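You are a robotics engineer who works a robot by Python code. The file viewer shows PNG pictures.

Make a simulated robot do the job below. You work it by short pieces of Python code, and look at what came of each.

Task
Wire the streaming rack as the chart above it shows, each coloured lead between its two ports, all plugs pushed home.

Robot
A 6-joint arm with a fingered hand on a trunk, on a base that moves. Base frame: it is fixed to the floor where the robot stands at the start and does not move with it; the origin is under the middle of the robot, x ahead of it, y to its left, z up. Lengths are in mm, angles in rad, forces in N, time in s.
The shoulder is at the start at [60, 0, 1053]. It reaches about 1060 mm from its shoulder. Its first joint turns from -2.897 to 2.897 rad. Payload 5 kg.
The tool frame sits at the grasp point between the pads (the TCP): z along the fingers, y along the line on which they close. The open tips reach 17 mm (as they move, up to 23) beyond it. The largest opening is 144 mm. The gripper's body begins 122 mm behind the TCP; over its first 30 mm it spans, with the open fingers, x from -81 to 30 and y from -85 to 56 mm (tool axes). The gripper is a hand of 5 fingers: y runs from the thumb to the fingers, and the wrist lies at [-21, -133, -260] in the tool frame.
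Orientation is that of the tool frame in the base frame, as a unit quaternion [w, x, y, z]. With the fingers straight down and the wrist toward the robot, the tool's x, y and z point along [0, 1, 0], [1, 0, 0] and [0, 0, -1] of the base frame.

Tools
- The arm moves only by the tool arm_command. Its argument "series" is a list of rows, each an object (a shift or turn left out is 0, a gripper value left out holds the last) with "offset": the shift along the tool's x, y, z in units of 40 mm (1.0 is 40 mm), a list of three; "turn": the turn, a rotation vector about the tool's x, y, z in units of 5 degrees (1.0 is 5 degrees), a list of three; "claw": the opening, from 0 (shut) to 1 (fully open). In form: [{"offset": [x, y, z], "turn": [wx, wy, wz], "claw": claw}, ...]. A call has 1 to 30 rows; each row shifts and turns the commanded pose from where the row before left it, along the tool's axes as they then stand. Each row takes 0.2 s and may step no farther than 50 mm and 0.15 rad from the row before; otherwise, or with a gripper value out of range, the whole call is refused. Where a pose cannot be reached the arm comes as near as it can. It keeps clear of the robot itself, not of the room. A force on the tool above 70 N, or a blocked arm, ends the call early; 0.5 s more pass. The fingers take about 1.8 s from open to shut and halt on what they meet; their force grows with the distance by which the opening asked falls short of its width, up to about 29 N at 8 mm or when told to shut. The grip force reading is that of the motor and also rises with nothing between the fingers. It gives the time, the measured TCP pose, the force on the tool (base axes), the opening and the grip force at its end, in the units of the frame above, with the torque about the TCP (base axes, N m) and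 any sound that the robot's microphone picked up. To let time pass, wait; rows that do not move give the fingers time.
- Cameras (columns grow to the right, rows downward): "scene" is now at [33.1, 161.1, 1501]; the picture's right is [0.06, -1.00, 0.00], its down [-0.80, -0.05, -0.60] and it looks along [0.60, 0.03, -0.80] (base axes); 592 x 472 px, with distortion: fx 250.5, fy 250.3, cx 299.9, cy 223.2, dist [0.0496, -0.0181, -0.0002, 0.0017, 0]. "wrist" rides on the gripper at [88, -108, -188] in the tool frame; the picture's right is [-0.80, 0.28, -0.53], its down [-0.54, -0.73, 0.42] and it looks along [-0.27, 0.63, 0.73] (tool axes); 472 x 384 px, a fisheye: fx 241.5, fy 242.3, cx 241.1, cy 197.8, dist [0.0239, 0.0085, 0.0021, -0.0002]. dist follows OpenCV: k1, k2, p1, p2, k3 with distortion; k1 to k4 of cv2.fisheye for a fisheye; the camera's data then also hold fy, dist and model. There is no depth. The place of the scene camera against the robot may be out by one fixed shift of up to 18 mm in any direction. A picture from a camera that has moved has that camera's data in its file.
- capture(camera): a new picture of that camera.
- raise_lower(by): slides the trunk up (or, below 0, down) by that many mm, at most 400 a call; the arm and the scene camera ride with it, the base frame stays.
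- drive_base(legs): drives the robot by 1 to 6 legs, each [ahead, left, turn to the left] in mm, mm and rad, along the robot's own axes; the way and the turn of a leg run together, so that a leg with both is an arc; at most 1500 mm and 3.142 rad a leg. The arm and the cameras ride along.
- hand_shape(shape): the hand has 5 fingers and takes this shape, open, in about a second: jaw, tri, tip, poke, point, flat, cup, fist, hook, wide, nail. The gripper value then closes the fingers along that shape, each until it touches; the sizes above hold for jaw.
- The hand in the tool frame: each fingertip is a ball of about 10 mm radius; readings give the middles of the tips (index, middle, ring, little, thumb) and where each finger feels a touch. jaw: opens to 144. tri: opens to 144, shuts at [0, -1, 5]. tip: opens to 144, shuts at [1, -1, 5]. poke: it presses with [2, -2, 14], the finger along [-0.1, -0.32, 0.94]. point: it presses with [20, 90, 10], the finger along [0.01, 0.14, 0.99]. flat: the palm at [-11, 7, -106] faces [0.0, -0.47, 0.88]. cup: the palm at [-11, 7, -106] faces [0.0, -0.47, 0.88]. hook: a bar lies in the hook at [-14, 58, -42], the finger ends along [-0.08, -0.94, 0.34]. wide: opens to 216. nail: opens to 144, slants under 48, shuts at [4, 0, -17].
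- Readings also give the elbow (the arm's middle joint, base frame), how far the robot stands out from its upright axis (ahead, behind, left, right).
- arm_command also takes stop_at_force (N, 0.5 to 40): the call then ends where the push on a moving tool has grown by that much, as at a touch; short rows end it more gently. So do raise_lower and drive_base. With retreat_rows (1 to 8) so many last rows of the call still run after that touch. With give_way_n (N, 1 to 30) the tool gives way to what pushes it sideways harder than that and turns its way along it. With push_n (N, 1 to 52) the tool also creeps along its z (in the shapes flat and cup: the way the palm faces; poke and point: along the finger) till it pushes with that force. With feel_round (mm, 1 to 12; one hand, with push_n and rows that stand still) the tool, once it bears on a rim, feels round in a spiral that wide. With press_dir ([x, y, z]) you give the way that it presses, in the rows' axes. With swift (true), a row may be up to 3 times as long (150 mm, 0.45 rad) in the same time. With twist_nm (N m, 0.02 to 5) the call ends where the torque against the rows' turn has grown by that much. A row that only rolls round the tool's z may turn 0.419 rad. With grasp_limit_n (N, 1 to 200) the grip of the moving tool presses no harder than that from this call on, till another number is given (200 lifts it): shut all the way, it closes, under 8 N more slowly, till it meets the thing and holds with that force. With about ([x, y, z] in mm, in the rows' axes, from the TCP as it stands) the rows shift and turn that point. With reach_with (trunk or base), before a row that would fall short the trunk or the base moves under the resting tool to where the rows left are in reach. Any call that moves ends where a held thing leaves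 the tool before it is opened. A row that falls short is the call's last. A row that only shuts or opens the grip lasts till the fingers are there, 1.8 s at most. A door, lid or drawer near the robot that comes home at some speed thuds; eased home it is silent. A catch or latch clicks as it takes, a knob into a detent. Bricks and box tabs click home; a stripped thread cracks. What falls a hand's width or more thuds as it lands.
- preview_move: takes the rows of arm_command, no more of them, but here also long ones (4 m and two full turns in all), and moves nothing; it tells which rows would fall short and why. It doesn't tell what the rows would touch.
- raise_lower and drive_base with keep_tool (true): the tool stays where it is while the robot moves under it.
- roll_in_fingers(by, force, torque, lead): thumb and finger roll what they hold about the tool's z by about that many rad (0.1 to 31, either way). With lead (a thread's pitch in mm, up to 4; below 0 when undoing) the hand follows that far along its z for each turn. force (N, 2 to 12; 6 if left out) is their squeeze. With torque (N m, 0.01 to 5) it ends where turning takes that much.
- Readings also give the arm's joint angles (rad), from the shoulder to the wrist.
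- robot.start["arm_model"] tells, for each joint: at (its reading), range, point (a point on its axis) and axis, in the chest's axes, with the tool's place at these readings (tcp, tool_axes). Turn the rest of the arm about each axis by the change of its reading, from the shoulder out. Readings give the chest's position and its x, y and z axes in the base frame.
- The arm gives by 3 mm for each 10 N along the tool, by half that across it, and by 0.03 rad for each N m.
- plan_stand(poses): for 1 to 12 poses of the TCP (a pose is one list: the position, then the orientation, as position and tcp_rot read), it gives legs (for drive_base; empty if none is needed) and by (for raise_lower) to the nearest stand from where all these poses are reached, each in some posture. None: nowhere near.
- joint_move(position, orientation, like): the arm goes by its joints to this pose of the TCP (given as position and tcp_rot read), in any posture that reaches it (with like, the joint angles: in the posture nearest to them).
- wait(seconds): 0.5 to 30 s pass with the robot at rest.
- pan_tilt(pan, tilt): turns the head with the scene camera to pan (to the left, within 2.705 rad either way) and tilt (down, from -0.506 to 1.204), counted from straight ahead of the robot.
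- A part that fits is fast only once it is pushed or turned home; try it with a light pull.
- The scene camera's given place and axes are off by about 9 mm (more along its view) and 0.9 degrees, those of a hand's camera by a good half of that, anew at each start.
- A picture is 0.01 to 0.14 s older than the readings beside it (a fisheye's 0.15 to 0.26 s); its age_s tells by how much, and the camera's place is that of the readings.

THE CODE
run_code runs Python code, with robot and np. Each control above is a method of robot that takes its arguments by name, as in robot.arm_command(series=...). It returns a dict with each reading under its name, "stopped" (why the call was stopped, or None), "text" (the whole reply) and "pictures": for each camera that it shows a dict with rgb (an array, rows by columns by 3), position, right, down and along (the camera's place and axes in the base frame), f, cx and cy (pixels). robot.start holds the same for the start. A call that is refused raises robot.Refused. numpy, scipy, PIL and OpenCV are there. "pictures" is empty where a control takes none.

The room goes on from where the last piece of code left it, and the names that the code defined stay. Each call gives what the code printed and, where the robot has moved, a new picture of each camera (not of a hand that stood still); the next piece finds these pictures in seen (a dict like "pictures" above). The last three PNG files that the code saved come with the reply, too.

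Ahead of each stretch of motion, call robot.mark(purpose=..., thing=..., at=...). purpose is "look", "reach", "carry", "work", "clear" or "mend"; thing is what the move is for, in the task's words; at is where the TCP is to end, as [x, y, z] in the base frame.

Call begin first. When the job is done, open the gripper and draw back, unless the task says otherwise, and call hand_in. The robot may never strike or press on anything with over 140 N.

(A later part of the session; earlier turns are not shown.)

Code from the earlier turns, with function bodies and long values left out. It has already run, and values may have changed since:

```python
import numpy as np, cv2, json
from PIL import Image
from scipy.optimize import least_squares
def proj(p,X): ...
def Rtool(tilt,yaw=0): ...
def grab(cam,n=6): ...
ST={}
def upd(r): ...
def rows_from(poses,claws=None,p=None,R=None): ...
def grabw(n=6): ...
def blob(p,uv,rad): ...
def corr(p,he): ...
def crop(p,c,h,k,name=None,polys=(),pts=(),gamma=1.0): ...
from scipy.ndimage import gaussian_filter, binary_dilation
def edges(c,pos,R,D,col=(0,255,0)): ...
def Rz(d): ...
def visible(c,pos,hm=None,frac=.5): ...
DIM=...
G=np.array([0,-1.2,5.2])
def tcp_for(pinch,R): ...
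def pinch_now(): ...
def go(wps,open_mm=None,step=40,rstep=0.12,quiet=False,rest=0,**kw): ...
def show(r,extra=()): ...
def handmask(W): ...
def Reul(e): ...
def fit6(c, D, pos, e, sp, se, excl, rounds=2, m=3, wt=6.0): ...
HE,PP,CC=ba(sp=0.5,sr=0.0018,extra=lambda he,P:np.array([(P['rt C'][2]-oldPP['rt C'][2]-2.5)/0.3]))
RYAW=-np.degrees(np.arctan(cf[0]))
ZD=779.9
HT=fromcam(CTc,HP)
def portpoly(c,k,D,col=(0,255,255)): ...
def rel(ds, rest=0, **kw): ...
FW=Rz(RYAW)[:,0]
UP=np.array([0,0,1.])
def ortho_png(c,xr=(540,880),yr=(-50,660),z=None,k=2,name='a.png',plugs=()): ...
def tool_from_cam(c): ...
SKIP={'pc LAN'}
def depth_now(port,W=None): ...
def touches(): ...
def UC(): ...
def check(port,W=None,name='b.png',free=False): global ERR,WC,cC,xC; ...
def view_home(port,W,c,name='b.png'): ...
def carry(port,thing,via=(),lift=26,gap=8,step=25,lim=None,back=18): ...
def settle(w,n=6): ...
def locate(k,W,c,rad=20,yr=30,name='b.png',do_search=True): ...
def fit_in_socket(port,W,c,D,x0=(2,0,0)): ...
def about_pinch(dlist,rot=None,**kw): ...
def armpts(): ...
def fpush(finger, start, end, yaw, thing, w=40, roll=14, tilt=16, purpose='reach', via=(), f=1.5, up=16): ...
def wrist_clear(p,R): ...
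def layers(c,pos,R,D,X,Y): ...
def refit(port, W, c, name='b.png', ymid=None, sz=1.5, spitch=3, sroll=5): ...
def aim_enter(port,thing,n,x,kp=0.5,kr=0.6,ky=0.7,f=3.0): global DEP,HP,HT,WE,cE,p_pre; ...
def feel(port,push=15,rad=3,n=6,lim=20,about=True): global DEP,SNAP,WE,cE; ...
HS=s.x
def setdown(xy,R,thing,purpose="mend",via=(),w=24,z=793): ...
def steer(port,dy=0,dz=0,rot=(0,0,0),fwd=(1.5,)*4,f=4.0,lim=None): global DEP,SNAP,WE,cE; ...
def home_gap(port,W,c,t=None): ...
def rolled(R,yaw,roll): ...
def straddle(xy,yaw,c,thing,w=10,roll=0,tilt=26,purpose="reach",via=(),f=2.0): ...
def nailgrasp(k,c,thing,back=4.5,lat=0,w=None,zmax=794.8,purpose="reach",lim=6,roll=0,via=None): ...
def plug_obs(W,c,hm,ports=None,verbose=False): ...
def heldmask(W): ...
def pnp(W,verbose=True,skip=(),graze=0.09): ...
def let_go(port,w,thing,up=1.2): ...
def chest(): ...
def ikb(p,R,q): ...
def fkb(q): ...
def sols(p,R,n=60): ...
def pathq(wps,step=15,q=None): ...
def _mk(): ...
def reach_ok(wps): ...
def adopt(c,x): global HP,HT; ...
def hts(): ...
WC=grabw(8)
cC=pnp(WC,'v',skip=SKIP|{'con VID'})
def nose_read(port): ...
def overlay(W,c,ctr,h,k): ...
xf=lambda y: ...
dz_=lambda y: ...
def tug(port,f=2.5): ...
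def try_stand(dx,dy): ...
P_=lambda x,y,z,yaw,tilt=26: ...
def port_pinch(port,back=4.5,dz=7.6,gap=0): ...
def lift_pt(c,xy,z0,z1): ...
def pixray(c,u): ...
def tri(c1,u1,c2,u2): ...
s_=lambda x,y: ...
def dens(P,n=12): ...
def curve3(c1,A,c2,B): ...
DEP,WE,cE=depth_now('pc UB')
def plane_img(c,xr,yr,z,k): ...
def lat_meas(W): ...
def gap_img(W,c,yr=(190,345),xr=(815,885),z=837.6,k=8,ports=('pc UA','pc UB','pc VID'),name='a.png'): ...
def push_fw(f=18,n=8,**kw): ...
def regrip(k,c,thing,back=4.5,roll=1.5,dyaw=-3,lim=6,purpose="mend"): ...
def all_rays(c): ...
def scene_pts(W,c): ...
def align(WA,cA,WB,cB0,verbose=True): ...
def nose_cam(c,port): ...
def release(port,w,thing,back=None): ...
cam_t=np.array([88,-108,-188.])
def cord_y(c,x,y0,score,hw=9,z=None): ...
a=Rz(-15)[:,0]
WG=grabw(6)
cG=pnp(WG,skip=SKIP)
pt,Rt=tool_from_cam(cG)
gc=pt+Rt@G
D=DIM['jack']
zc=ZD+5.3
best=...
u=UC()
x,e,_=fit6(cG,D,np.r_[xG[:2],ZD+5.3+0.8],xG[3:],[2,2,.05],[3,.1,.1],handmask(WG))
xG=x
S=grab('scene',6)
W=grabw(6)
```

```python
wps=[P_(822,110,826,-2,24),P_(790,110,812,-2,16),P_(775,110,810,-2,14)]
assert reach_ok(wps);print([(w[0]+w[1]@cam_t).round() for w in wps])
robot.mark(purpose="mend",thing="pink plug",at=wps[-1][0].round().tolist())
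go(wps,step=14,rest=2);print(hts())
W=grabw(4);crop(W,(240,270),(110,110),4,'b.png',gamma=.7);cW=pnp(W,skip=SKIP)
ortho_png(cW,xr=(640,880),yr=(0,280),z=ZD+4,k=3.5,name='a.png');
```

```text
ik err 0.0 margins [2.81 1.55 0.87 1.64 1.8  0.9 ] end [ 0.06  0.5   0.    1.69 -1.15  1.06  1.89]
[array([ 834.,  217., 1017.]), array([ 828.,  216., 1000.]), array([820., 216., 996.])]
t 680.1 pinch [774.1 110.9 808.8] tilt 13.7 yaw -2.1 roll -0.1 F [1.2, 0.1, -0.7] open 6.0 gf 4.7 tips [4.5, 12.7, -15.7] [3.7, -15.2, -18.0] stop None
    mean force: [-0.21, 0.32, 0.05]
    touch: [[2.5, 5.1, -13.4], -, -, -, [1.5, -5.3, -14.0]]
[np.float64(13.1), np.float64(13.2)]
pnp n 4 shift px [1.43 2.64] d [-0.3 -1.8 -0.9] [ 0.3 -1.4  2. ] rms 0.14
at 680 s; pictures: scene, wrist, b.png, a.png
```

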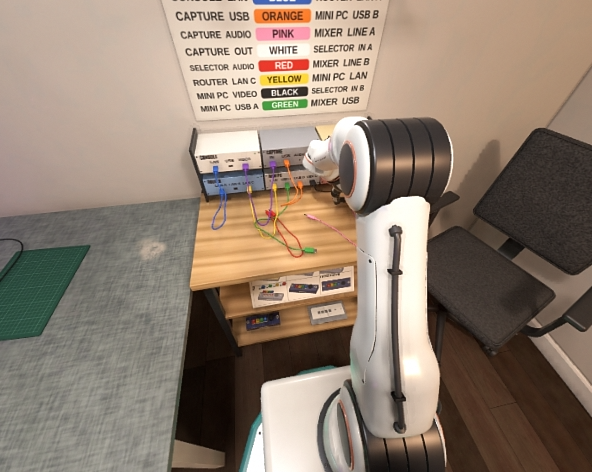

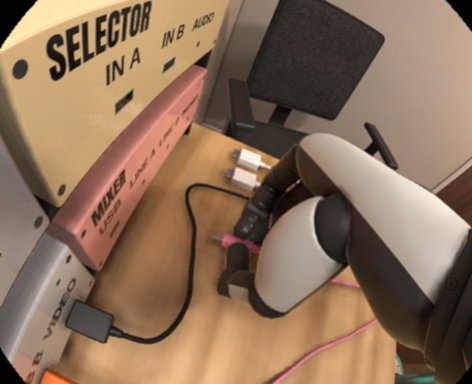

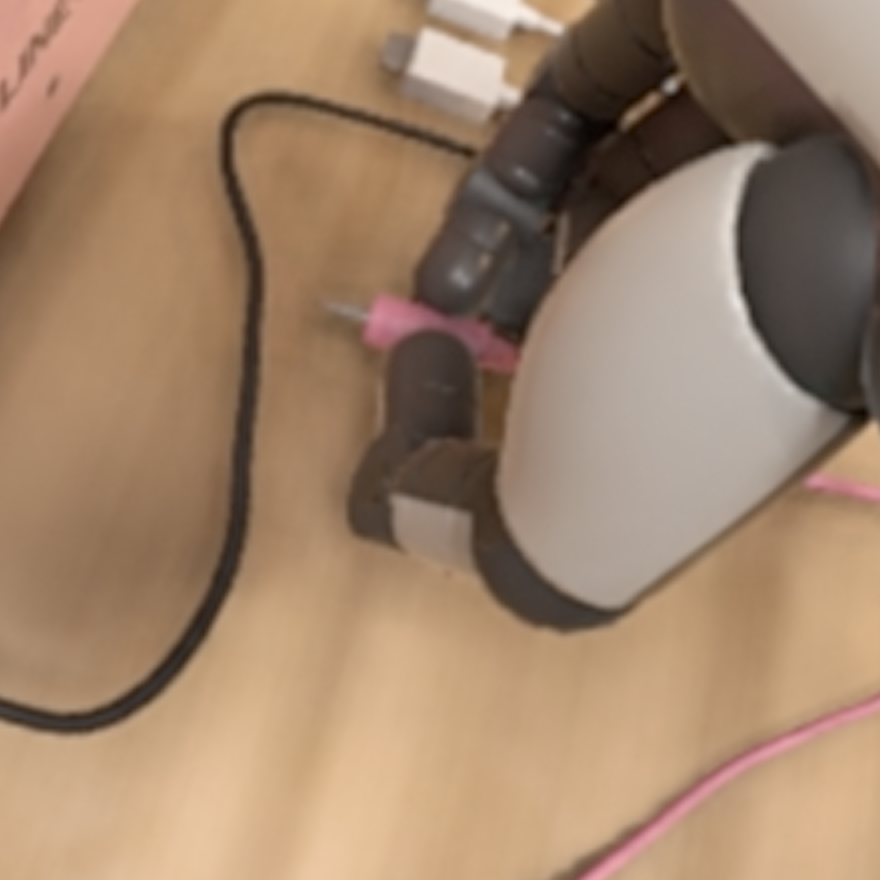

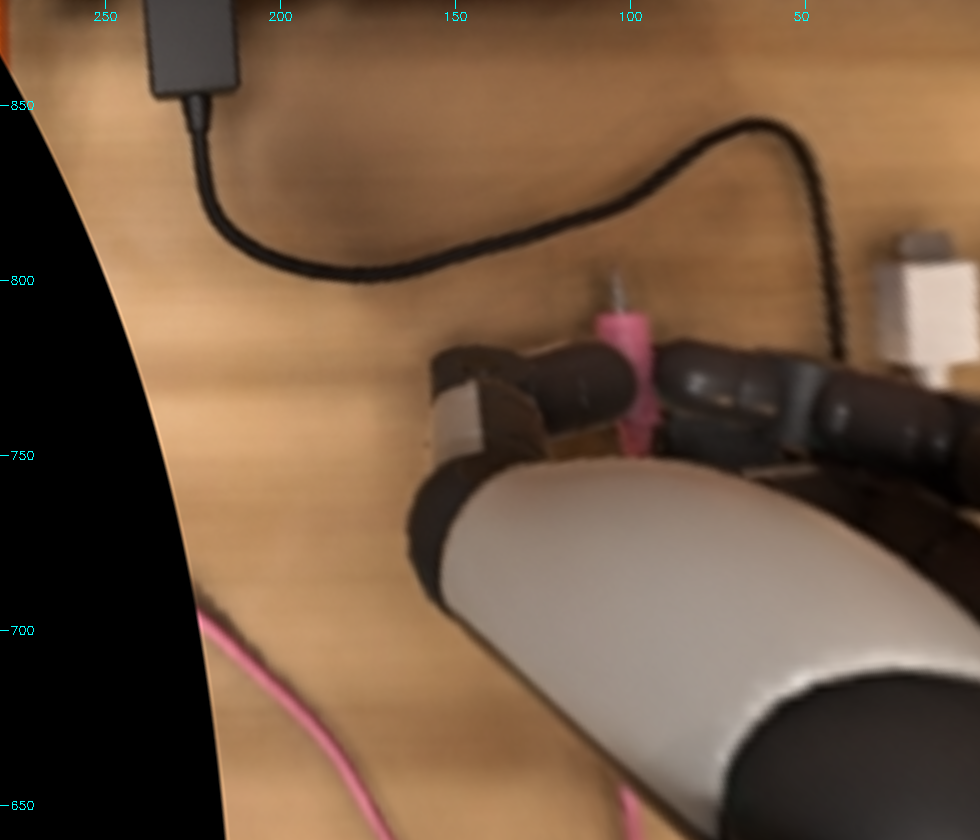

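```python
carry('mx A',"pink plug to MIXER LINE A",via=[P_(775,110,848,-2,24)],lift=14,gap=12,lim=6.5,back=20,step=18);print(hts(),nose_read('mx A').round(1));touches()
_=pnp(WC,'v',skip=SKIP)
```

```text
ik err 0.0 margins [2.8  1.55 0.77 1.64 1.79 0.87] end [ 0.06  0.51  0.    1.64 -1.21  0.92  2.1 ]
t 682.2 pinch [832.3 107.7 840.6] tilt 26.3 yaw -2.1 roll -0.7 F [-0.4, -0.6, 1.0] open 6.0 gf 5.2 tips [4.5, 12.7, -15.7] [3.7, -15.2, -18.0] stop None
    mean force: [0.62, 0.27, -0.48]
    touch: [[3.4, 4.8, -13.8], -, -, -, [1.7, -6.4, -13.9]]
pnp n 8 shift px [2.36 1.01] d [-1.1 -1.  -0.4] [-1.  -1.9  0.1] rms 0.23
nose rigid [-11.8  -0.9   1.9] [-0.1  0.4  0.1]  refit [-12.2  -0.3   1.7] [0.6 0.2 0.1] rms 6.1
[np.float64(13.9), np.float64(13.2)] [-12.4  -1.4   1.3]
   index [834.  102.5 837.6]
   thumb [832.9 113.8 837.1]
   pc VID [ 2.14 -0.05] rms 12.1
[('sel B', [2.2, 1.0], np.float64(0.25)), ('sel AUD', [1.8, 1.1], np.float64(0.21)), ('mx USB', [2.0, 1.2], np.float64(0.21)), ('s sel BL', [2.8, 1.7], np.float64(0.34)), ('s pc R0', [2.5, 0.9], np.float64(0.26)), ('s cap R1', [3.1, 1.5], np.float64(0.35)), ('s mx L0', [2.5, 0.9], np.float64(0.26)), ('pc VID', [2.1, -0.0], None)]
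pnp n 8 shift px [2.36 1.01] d [-1.1 -1.  -0.4] [-1.  -1.9  0.1] rms 0.23
at 682 s; pictures: scene, wrist, b.png
```

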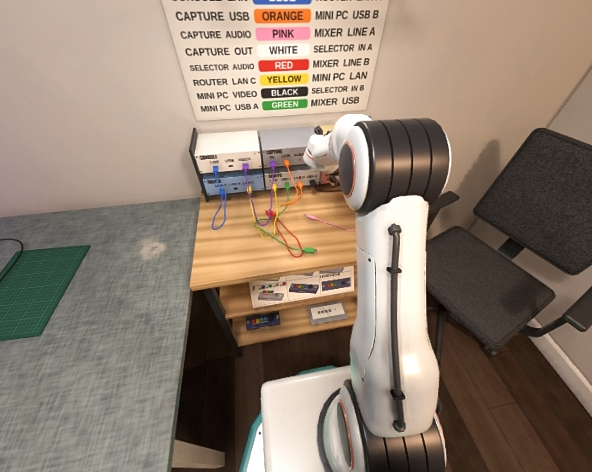

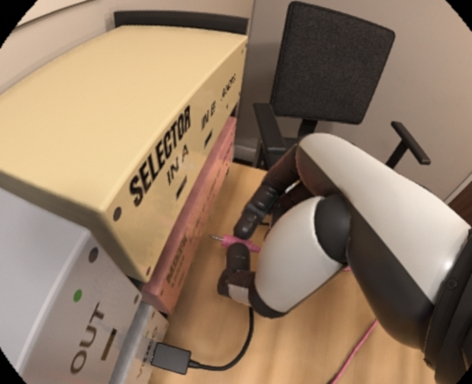

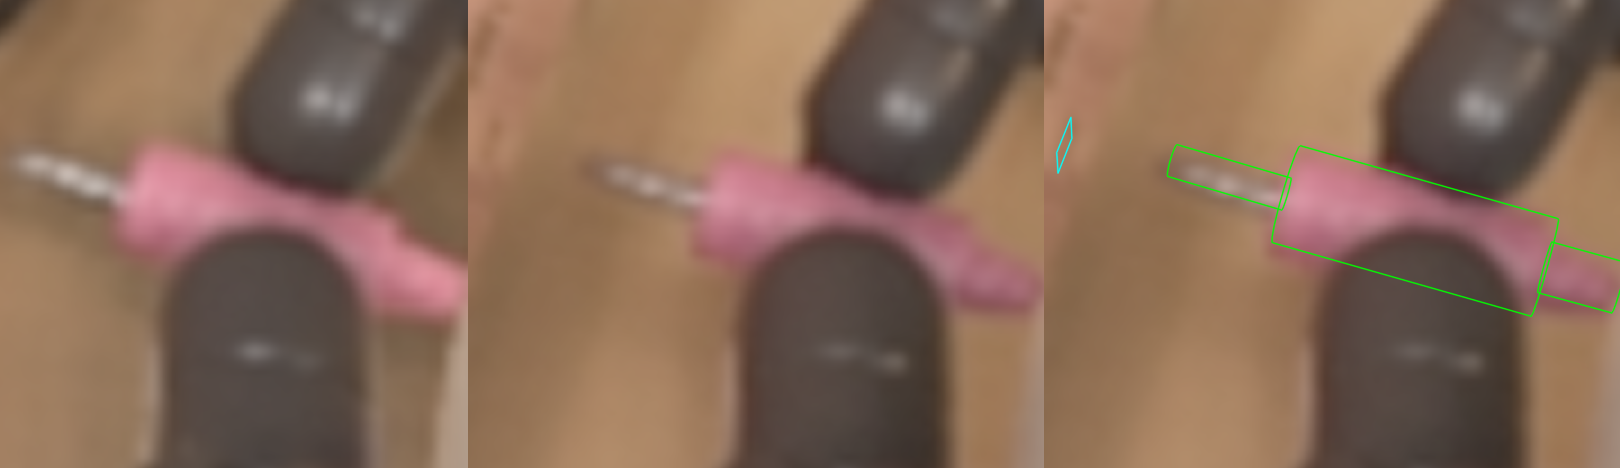

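```python
adopt(cC,xC)
robot.mark(purpose="work",thing="pink plug into MIXER LINE A",at=(ST['p']+FW*24).round().tolist())
steer('mx A',dy=0.7,dz=-1.2,rot=(-0.5,0,0),fwd=(2,3,3,1,.01,.01,.01),f=4);print(nose_read('mx A').round(1),hts())
cB=align(WC,cC,WE,corr(WE,HE));print(nose_cam(cB,'mx A').round(2));_=pnp(WE,skip=SKIP);print(nose_cam(_,'mx A').round(2))
u=proj(cB,PP['mx A']);crop(WE,u+[8,0],(24,20),20,'a.png',gamma=.9,polys=portpoly(cB,'mx A',DIM['jack']))
```

```text
t 683.8 pinch [841.1 110.  837.1] tilt 26.3 yaw -2.1 roll -0.7 F [-0.2, -0.8, -0.3] open 6.0 gf 5.3 tips [4.5, 12.7, -15.7] [3.7, -15.2, -18.0] stop None
    mean force: [-0.17, 0.08, -0.38]
    torque: [0.03, -0.02, 0.0]
    touch: [[2.4, 4.6, -13.6], -, -, -, [2.2, -6.5, -14.0]]
nose [-2.4  1.2 -0.9] snap False
[-4.   1.3 -2.3] [np.float64(13.3), np.float64(13.5)]
align n [1200, 1000, 600] d [-0.54  1.07  3.42] [7.3 4.9 4.3] med res 0.6
[-4.31  2.56  1.24]
pnp n 8 shift px [ 1.78 -0.6 ] d [-0.2 -0.3 -0.8] [-4.1 -3.9  0.8] rms 0.26
[-2.39  1.21 -0.95]
at 684 s; pictures: scene, wrist, b.png, a.png
```

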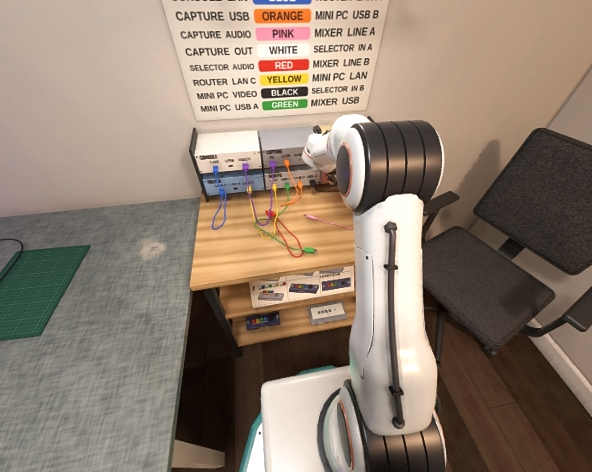

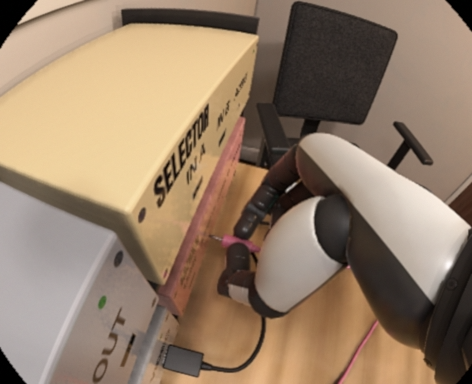

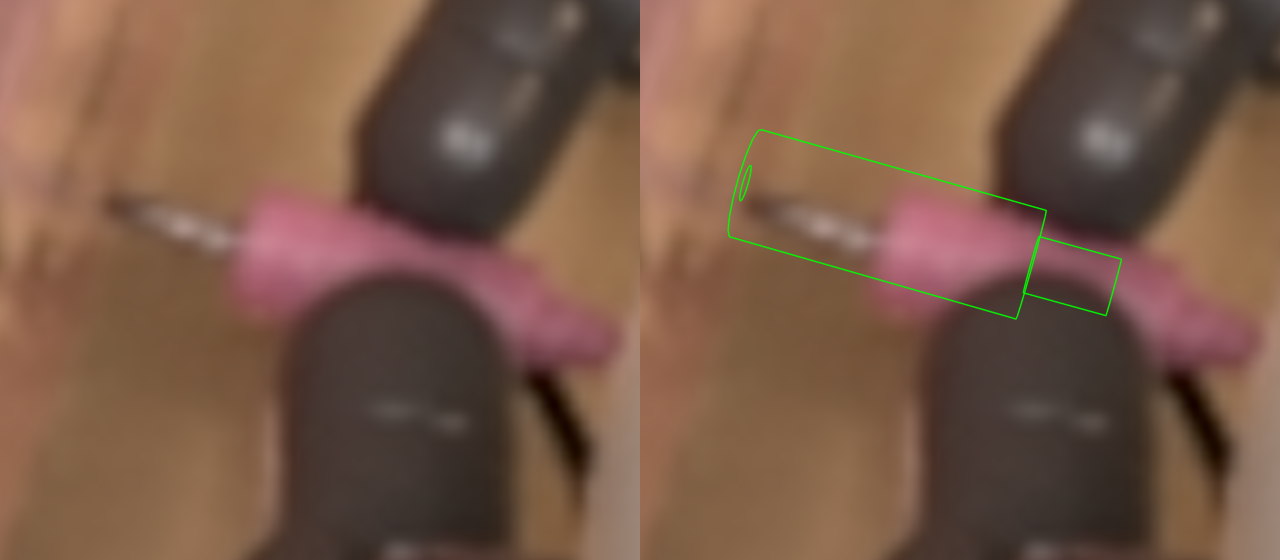

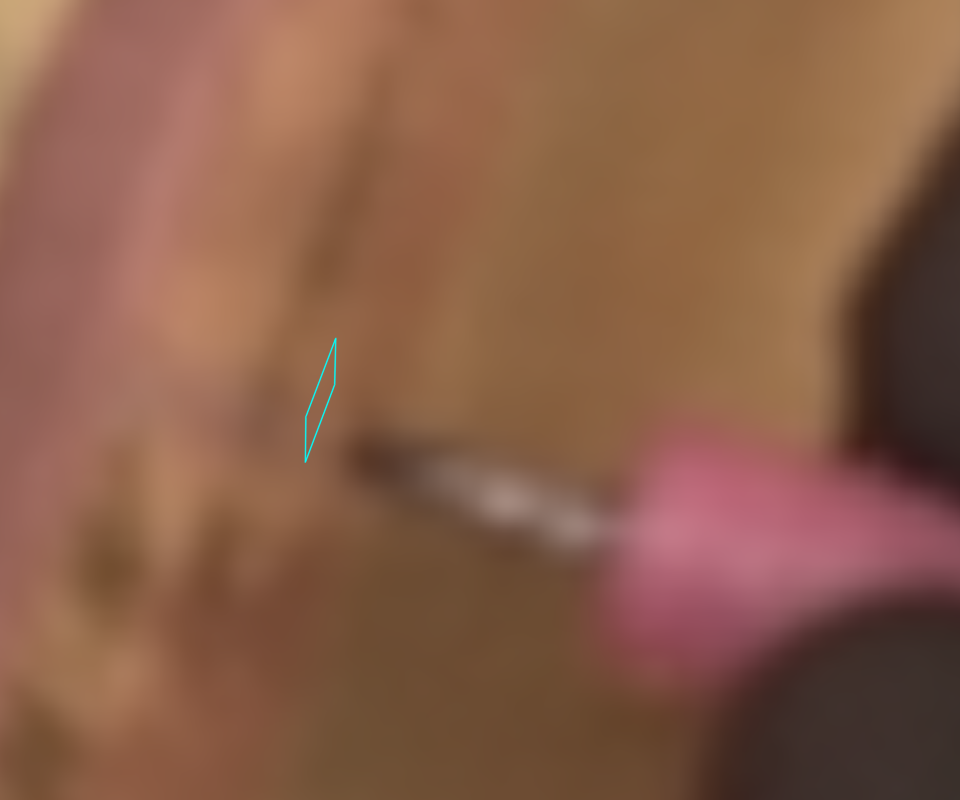

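```python
def scene_pts(W,c):
    d,rd=all_rays(c);o=np.array(c['position']);hm=binary_dilation(heldmask(W),iterations=8)
    tn=np.tan(np.radians(RYAW));xf=lambda y:869.6-(y-368)*tn
    X=np.full(d.shape,np.nan);kind=np.zeros(d.shape[:2],int)
    with np.errstate(all='ignore'):
        T=o+d*((976-o[2])/d[...,2])[...,None];top=(d[...,2]<0)&(T[...,0]>xf(T[...,1])-1)&(T[...,0]<xf(T[...,1])+130)&(T[...,1]>15)&(T[...,1]<600)
        t=(xf(o[1])-o[0])/(d[...,0]+d[...,1]*tn);Fp=o+d*t[...,None];face=(t>0)&(Fp[...,2]<974)&(Fp[...,2]>888)&(Fp[...,1]>5)&(Fp[...,1]<600)&(d@FW>.13)
        K=o+d*((781-o[2])/d[...,2])[...,None];dk=(d[...,2]<0)&(K[...,0]>540)&(K[...,0]<800)&(K[...,1]>-45)&(K[...,1]<635)
        F=o+d*900;far=(d[...,1]<-.7)&(F[...,0]<880)&((K[...,1]<-120)|(d[...,2]>0))
    for m,P,k_ in ((far,F,3),(dk,K,2),(top,T,1),(face,Fp,1)): X[m]=P[m];kind[m]=k_
    kind[hm|(rd>1.08)]=0;kind[:4]=0;kind[-4:]=0;kind[:,:4]=0;kind[:,-4:]=0
    return X,kind
cB=align(WC,cC,WE,corr(WE,HE));print(nose_cam(cC,'mx A').round(2),nose_cam(cB,'mx A').round(2))
cA=align(WE,cB,WC,corr(WC,HE));print(nose_cam(cA,'mx A').round(2))
def pnp_free(W,c0,skip=()):
    hm=binary_dilation(heldmask(W),iterations=6);obs=[]
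    for k,X in PP.items():
        if k in skip or k in('mx A','mx PH','mx B') or not visible(c0,X,hm): continue
        d=c0['position']-X;dist=np.linalg.norm(d)
        if dist>420 or -(d@FW)/dist<.11: continue
        u0=proj(c0,X)
        if min(u0[0],u0[1],471-u0[0],383-u0[1])<12: continue
        u=blob(c0,u0,max(3,450/dist) if (k[0:2] in('s ','le') or 'AUD' in k) else max(4,2000/dist))
        if np.linalg.norm(u-u0)<2.5: obs.append((k,X,u,(u-u0).round(1),round(dist)))
    return obs
print([(o[0],o[3].tolist(),o[4]) for o in pnp_free(WC,cC,SKIP)])
print([(o[0],o[3].tolist(),o[4]) for o in pnp_free(WE,cB,SKIP)])
```

```text
align n [1200, 1000, 600] d [ 0.24  0.42 -0.15] [-1.4 -9.  -2.8] med res 0.62
[-12.23  -0.33   1.74] [-1.53 -0.13 -0.97]
align n [1200, 1000, 600] d [-4.29  1.61 -1.14] [-0.6 -2.5  7.6] med res 0.85
[-16.87   1.37   0.06]
[('sel A', [-0.8, 1.6], 142), ('sel B', [0.2, -0.3], 174), ('sel AUD', [0.0, 0.0], 212), ('cap OUT', [0.4, 0.2], 117), ('mx USB', [0.1, 0.4], 215), ('s sel TL', [0.2, -0.2], 86), ('s sel BL', [-0.1, 0.2], 131), ('led cap', [-0.2, 0.3], 82), ('s pc R0', [0.1, -0.1], 168), ('s cap R0', [-0.3, -0.4], 81), ('s cap R1', [0.1, -0.0], 129), ('s mx L0', [0.1, -0.2], 170)]
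[('sel A', [-1.1, 1.6], 137), ('sel B', [-0.0, -0.2], 171), ('sel AUD', [0.4, -1.2], 210), ('mx USB', [-0.5, -1.3], 211), ('s sel TL', [0.7, -0.8], 79), ('s sel BL', [-0.3, -1.7], 126), ('led cap', [0.6, -1.9], 74), ('s cap R0', [0.5, -1.6], 74), ('s cap R1', [-0.4, -1.7], 123), ('s mx L0', [-0.6, -1.7], 165)]
at 684 s; pictures: none, as the robot has not moved
```

```python
def pnp_diff(WA,cA,WB,cB0,verbose=True):
    oa={o[0]:o for o in pnp_free(WA,cA,SKIP)};cB=cB0
    for it in range(2):
        ob={o[0]:o for o in pnp_free(WB,cB,SKIP)};ks=[k for k in oa if k in ob]
        if len(ks)<4: print('diff: too few',ks);return cB0
        X=np.array([oa[k][1] for k in ks]);U=np.array([ob[k][2]-(oa[k][2]-proj(cA,oa[k][1])) for k in ks])
        sg=np.array([.15 if k[:2] in('s ','le') else .35 for k in ks])[:,None]
        s=least_squares(lambda x:np.r_[((proj(corr(WB,HE+x),X)-U)/sg).ravel(),x[:3]/2.0,x[3:]/0.004],np.zeros(6),loss='soft_l1',x_scale=[1,1,1,.003,.003,.003]);cB=corr(WB,HE+s.x)
    if verbose: print('diff n',len(ks),'rms',np.sqrt(np.mean((proj(cB,X)-U)**2)).round(2))
    return cB
cE=pnp(WE,False,skip=SKIP);cB=pnp_diff(WC,cC,WE,cE);print(nose_cam(cB,'mx A').round(2))
```

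```text
diff n 11 rms 0.57
[-2.45  1.15 -0.36]
at 684 s; pictures: none, as the robot has not moved
```

```python
WB,cB0=WE,cB
steer('mx A',dy=-1.0,dz=0.7,fwd=(0.1,)+(1.3,)*8,f=3.2,lim=7);print(nose_read('mx A').round(1),hts())
cB=pnp_diff(WB,cB0,WE,pnp(WE,False,skip=SKIP));print(nose_cam(cB,'mx A').round(2))
```

```text
t 686.0 pinch [847.6 110.9 840.2] tilt 26.3 yaw -2.0 roll -0.7 F [1.6, -0.3, -0.1] open 5.4 gf 7.2 tips [4.3, 11.1, -15.3] [3.7, -15.2, -18.0] stop stopped in row 8: the force on the tool changed by as much as was asked; the commanded pose now lies on the row's line, as far along as the tool got
    torque: [0.03, 0.0, -0.02]
    touch: [[2.8, 4.6, -9.2], -, -, -, [2.4, -5.4, -10.0]]
    stopped in row 8: the force on the tool changed by as much as was asked; the commanded pose now lies on the row's line, as far along as the tool got
nose [3.3 1.2 1.2] snap False
[2.5 2.1 0.8] [np.float64(9.5), np.float64(10.0)]
diff n 9 rms 0.46
[3.27 1.71 1.59]
at 686 s; pictures: scene, wrist, b.png
```

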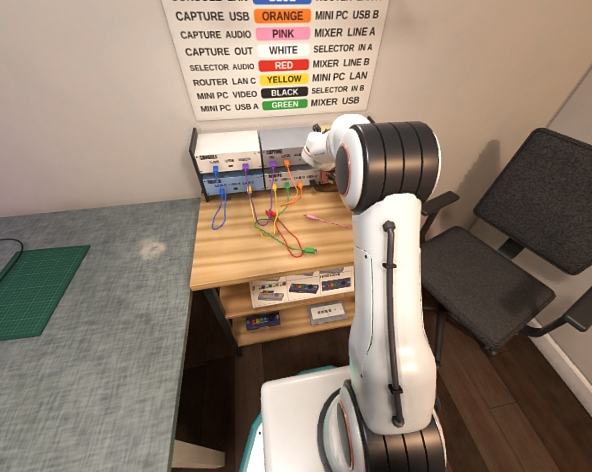

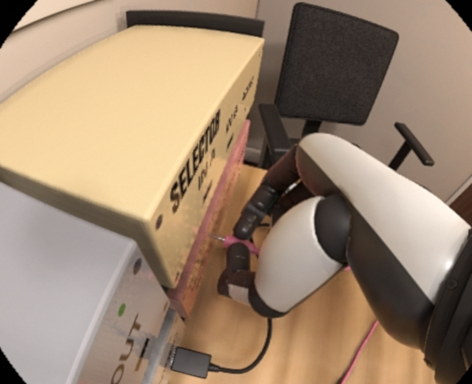

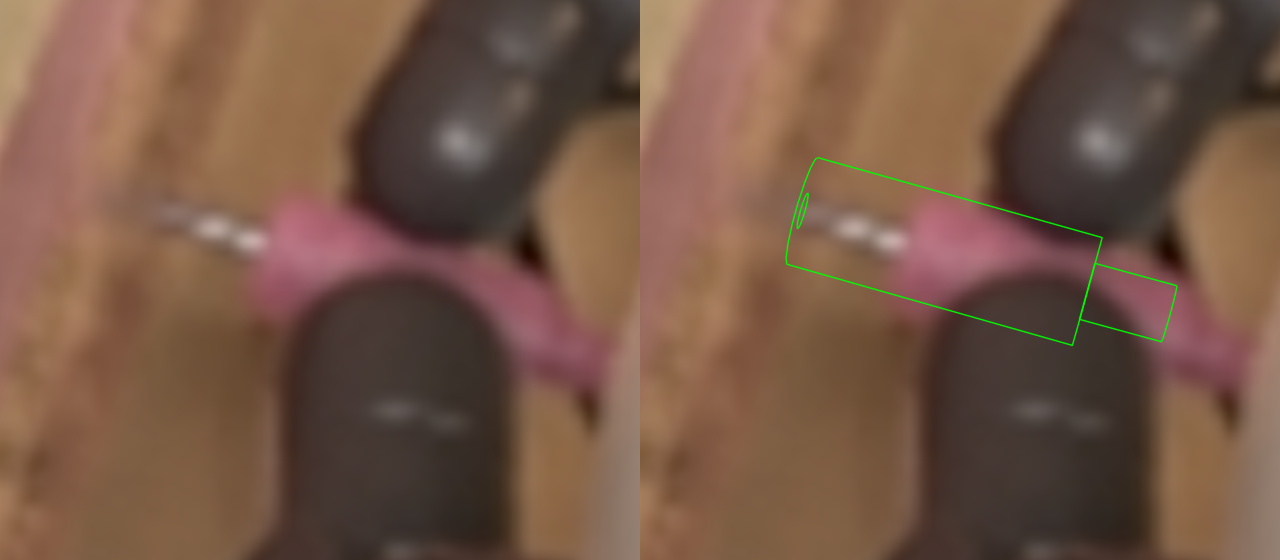

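```python
steer('mx A',dy=-1.1,dz=-1.4,fwd=(0.3,0.7)+(1.8,)*9,f=15,lim=24);print(nose_read('mx A').round(1),hts());touches()
```

```text
t 688.1 pinch [851.3 108.3 838.7] tilt 26.3 yaw -2.0 roll -0.6 F [-5.3, 0.4, 2.2] open 3.1 gf 24.3 tips [4.3, 11.1, -15.3] [0.4, -13.9, -18.2] stop stopped in row 8: the force on the tool changed by as much as was asked; the commanded pose now lies on the row's line, as far along as the tool got
    torque: [-0.03, -0.03, 0.08]
    touch: [[2.1, 3.8, -10.1], -, -, -, [2.4, -6.8, -9.8]]
    stopped in row 8: the force on the tool changed by as much as was asked; the commanded pose now lies on the row's line, as far along as the tool got
nose [ 6.7 -0.8 -1.1] snap False
[ 6.1 -0.5 -0.7] [np.float64(10.0), np.float64(9.9)]
   index [853.6 104.2 831.8]
   thumb [854.3 114.8 831.8]
at 688 s; pictures: scene, wrist, b.png
```

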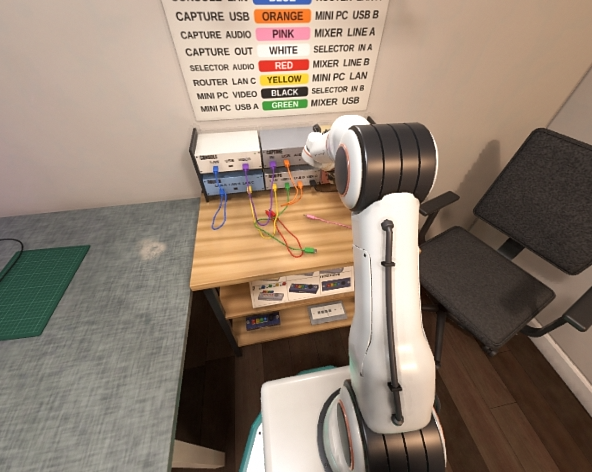

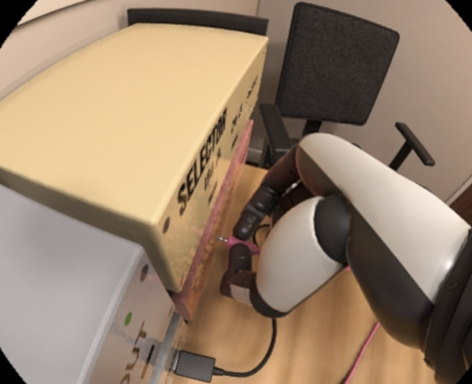

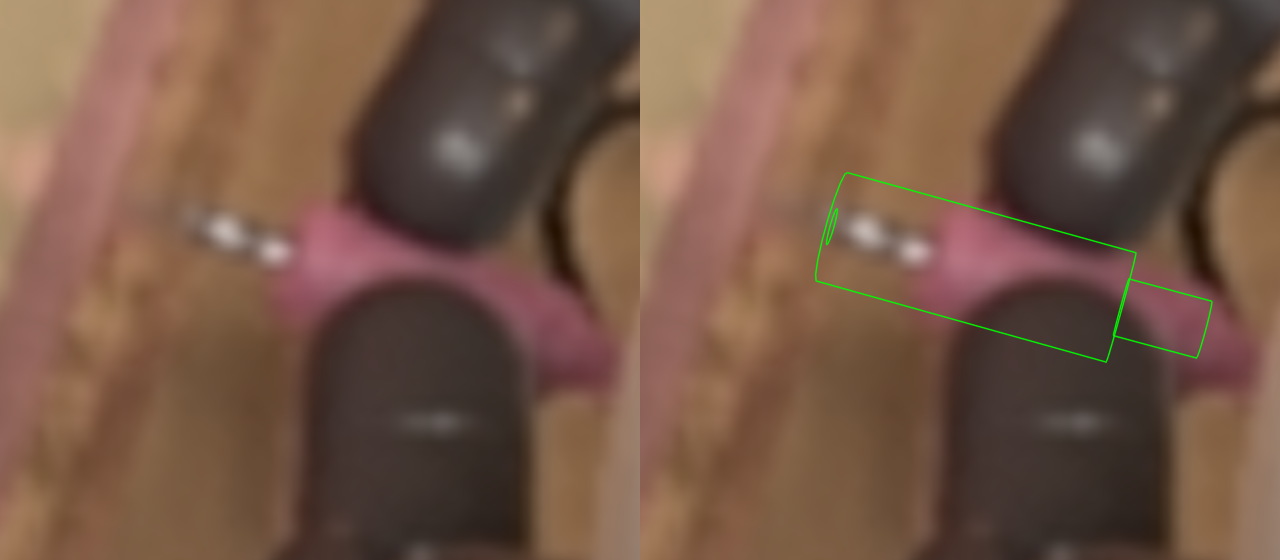

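```python
r=rel([UP*1.25,UP*1.25],rest=3);touches();print(r['torque'])
r=rel([FW*1.5]*10,stop_at_force=15);touches();print(hts(),r['torque'])
DEP,WE,cE=depth_now('mx A');print(DEP.round(1));view_home('mx A',WE,cE)
```

```text
t 689.2 pinch [850.2 107.8 838.3] tilt 26.1 yaw -2.0 roll -0.6 F [-2.9, 2.7, -1.7] open 2.8 gf 24.0 tips [4.3, 11.1, -15.3] [0.4, -13.9, -18.2] stop None
    mean force: [-3.46, 1.06, -1.71]
    touch: [[2.7, 4.0, -9.4], -, -, -, [2.2, -6.9, -9.7]]
   index [853.2 103.5 831. ]
   thumb [853.  114.4 831.1]
[0.01, 0.0, 0.09]
t 691.3 pinch [853.6 108.  839.7] tilt 26.1 yaw -2.5 roll -0.6 F [-7.5, 0.5, 0.7] open 3.1 gf 23.7 tips [10.1, 9.8, -15.5] [0.4, -13.9, -18.2] stop stopped in row 8: the force on the tool changed by as much as was asked; the commanded pose now lies on the row's line, as far along as the tool got
    touch: [[11.6, 3.7, -8.0], -, -, -, [6.3, -7.0, -9.4]]
    stopped in row 8: the force on the tool changed by as much as was asked; the commanded pose now lies on the row's line, as far along as the tool got
   index [865.2 103.6 835.1]
   thumb [860.3 114.5 834.1]
[np.float64(12.3), np.float64(11.2)] [-0.04, -0.08, -0.1]
[ 9.2 -1.4 -0.3]
at 691 s; pictures: scene, wrist, b.png
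```

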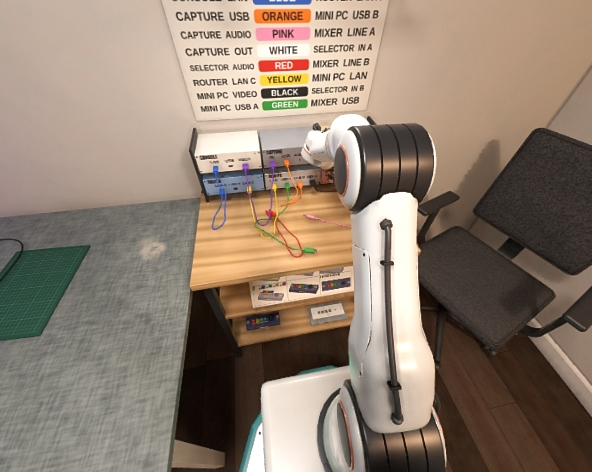

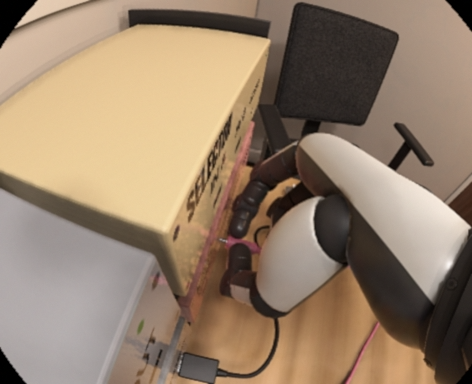

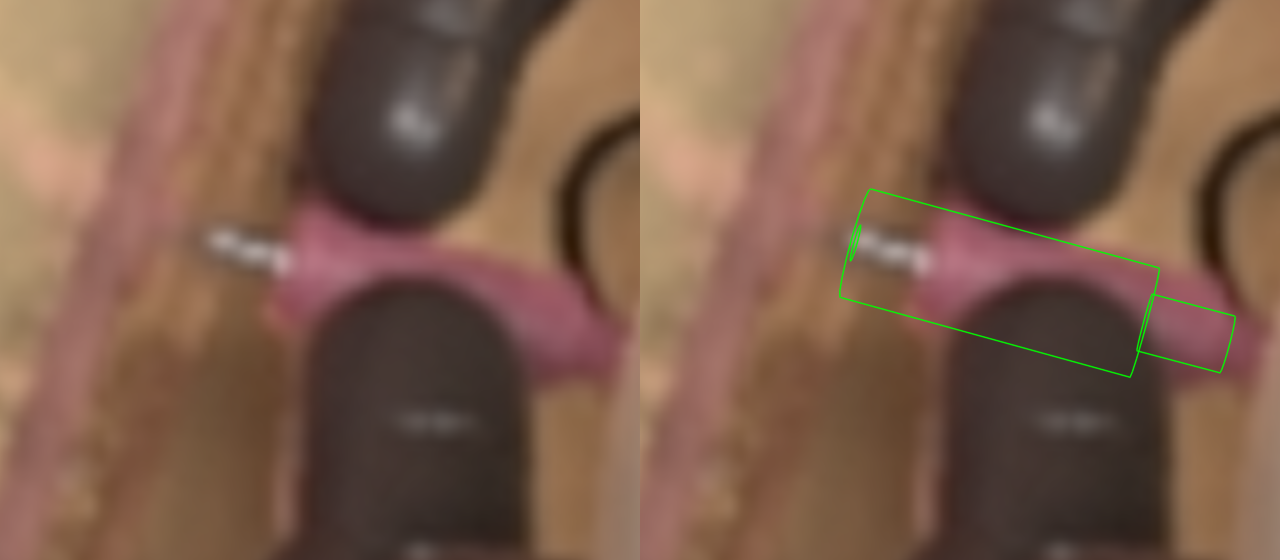

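```python
R=ST['R'].copy()
r=upd(robot.arm_command(series=[{'offset':(R.T@(-FW*2.2)/40).tolist()},{'claw':14/144},{},{}],grasp_limit_n=10));show(r)
p0=pinch_now();R2=rolled(Rtool(26,-1.5),-1.5,0.5);g=np.array([829.5,108.0,838.0])
pts=[p0+(g-p0)*s for s in (.3,.65,1)]
r=upd(robot.arm_command(series=rows_from([(tcp_for(q,R2),R2) for q in pts])+[{},{},{}],stop_at_force=2.8));show(r);touches()
W=grabw(6);c=pnp(W,skip=SKIP);pt,Rt=tool_from_cam(c);print((pt+Rt@G).round(1))
best=None
for gp in (5,7,9):
    x,e,_=fit6(c,{**DIM['jack'],'l':gp},PP['mx A']-FW*(14+gp),[RYAW,0,0],[2,1,.5],[5,.5,.1],handmask(W));print(gp,(x[:3]-PP['mx A']).round(1),x[3:].round(1),round(e,1))
view_home_=crop(W,UC()-[12,0],(45,35),10,'a.png',gamma=.7,polys=edges(c,PP['mx A']-FW*21,Rz(RYAW),{**DIM['jack'],'l':7}))
```

```text
t 693.4 pinch [853.1 107.4 841.3] tilt 26.0 yaw -2.1 roll -0.6 F [0.1, 0.5, 0.2] open 14.3 gf 0.0 tips [4.3, 16.9, -16.1] [2.8, -18.3, -17.9] stop None
    mean force: [-0.45, 0.29, -0.04]
t 695.1 pinch [830.8 108.  836.2] tilt 26.6 yaw -1.6 roll -0.5 F [-0.6, 0.5, -0.2] open 14.4 gf 0.1 tips [4.3, 16.9, -16.1] [2.8, -18.3, -17.9] stop None
    mean force: [0.12, 0.14, 0.07]
pnp n 7 shift px [1.85 1.66] d [-0.9 -0.8 -0.5] [ 2.3 -1.6  0.7] rms 0.21
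[830.6 108.7 837.1]
5 [-21.1  -1.2  -0.4] [2.  0.3 0. ] 6.2
7 [-21.   -1.2  -0.4] [2.  0.3 0. ] 6.2
9 [-21.1  -1.3  -0.4] [ 1.9  0.3 -0. ] 6.3
at 695 s; pictures: scene, wrist, a.png
```

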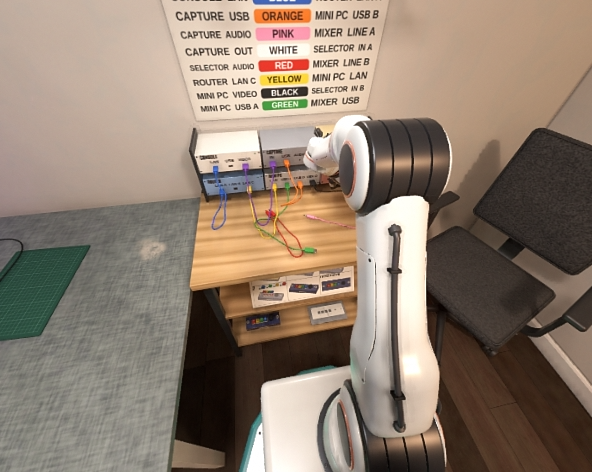

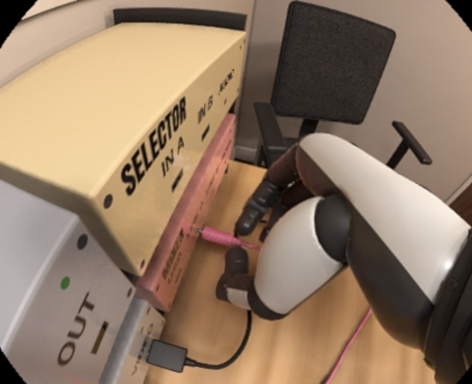

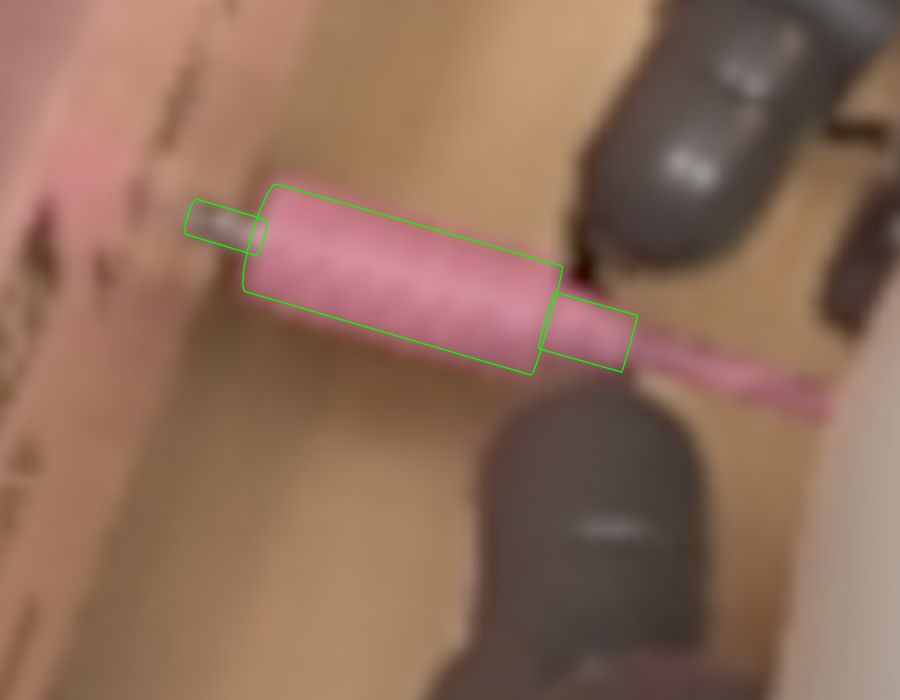

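```python
R=ST['R'].copy()
robot.mark(purpose="work",thing="pink plug into MIXER LINE A",at=(ST['p']+FW*9).round().tolist())
r=upd(robot.arm_command(series=[{'offset':(R.T@[-0.5,0.2,2.2]/40).tolist()},{'claw':0},{},{}],grasp_limit_n=12));show(r,('torque',));touches()
r=rel([FW*1.5]*12,stop_at_force=15);touches();print(hts(),r['torque'])
W=grabw(6);c=pnp(W,skip=SKIP)
crop(W,UC()-[12,0],(45,35),10,'a.png',gamma=.7,polys=edges(c,PP['mx A']-FW*14,Rz(RYAW),{**DIM['jack'],'l':.3}))
```

```text
t 696.8 pinch [828.  108.5 838. ] tilt 26.6 yaw -1.7 roll -0.6 F [-1.6, -0.6, -0.2] open 1.0 gf 12.1 tips [6.2, 11.2, -14.5] [3.4, -13.8, -17.7] stop None
    mean force: [-1.63, -0.33, -0.13]
    torque: [0.01, -0.04, -0.01]
    touch: [[9.4, 4.4, -6.4], -, -, -, [9.7, -6.4, -7.3]]
   index [838.5 103.5 831.1]
   thumb [838.7 114.3 832.1]
t 699.8 pinch [837.7 108.3 837.4] tilt 26.5 yaw -2.2 roll -0.6 F [-6.0, -0.7, 1.0] open 1.0 gf 11.8 tips [6.8, 10.0, -16.1] [3.4, -13.8, -17.7] stop stopped in row 12: the force on the tool changed by as much as was asked; the commanded pose now lies on the row's line, as far along as the tool got
    touch: [[9.8, 3.8, -9.5], -, -, -, [8.6, -6.7, -8.8]]
    heard: snap
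    stopped in row 12: the force on the tool changed by as much as was asked; the commanded pose now lies on the row's line, as far along as the tool got
   index [847.1 103.9 833.4]
   thumb [846.7 114.4 832.4]
[np.float64(12.8), np.float64(11.7)] [0.02, -0.1, -0.04]
pnp n 9 shift px [-0.9   0.16] d [0.6 0.1 0.4] [-0.7 -0.2  2.3] rms 0.28
at 700 s; pictures: scene, wrist, a.png
```

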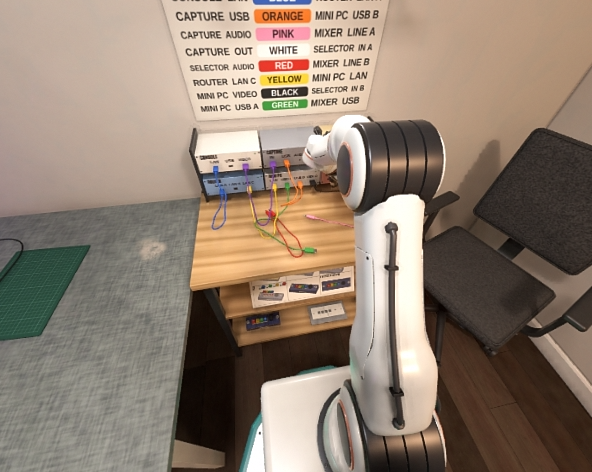

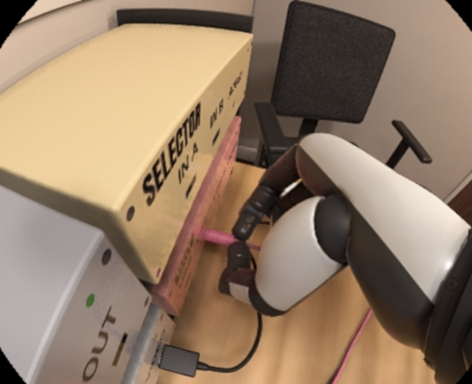

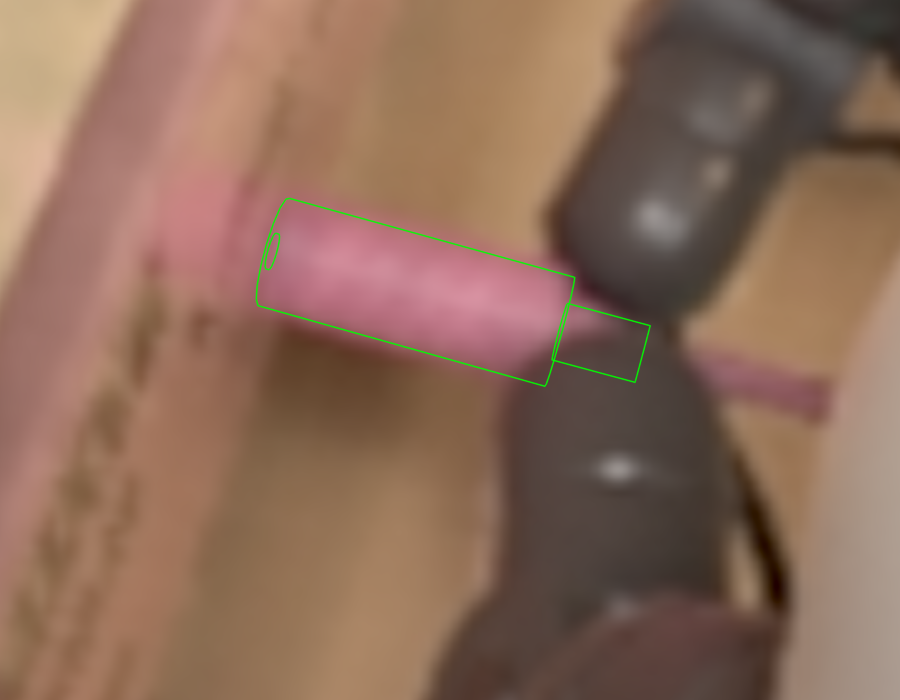

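```python
wps=release('mx A',15,"pink plug in MIXER LINE A")
go(wps+[P_(775,130,885,5),P_(715,170,880,15)],step=18,rest=3,grasp_limit_n=10)
WH=grabw(6);cH=pnp(WH,skip=SKIP)
ortho_png(cH,xr=(540,880),yr=(-50,380),z=ZD+4,k=3,name='a.png');
S=grab('scene',6);cS=corr(S,HS);ortho_png(cS,xr=(530,880),yr=(-40,500),z=ZD+2,k=2.2,name='b.png');
```

```text
t 701.3 pinch [839.8 108.1 840.8] tilt 26.2 yaw -1.6 roll -0.3 F [0.2, -0.2, 0.3] open 15.1 gf 0.0 tips [5.0, 19.2, -15.2] [3.6, -19.2, -18.0] stop None
    mean force: [-0.05, 0.0, -0.38]
t 704.2 pinch [715.2 171.5 881.2] tilt 26.0 yaw 15.1 roll -0.2 F [1.3, 0.0, -0.4] open 15.1 gf 0.0 tips [5.0, 19.2, -15.2] [3.6, -19.2, -18.0] stop None
    mean force: [-0.04, 0.19, -0.41]
pnp n 15 shift px [0.88 1.  ] d [-0.7 -0.7 -0.1] [ 0.9 -1.6  1. ] rms 0.09
at 704 s; pictures: scene, wrist, a.png, b.png
```

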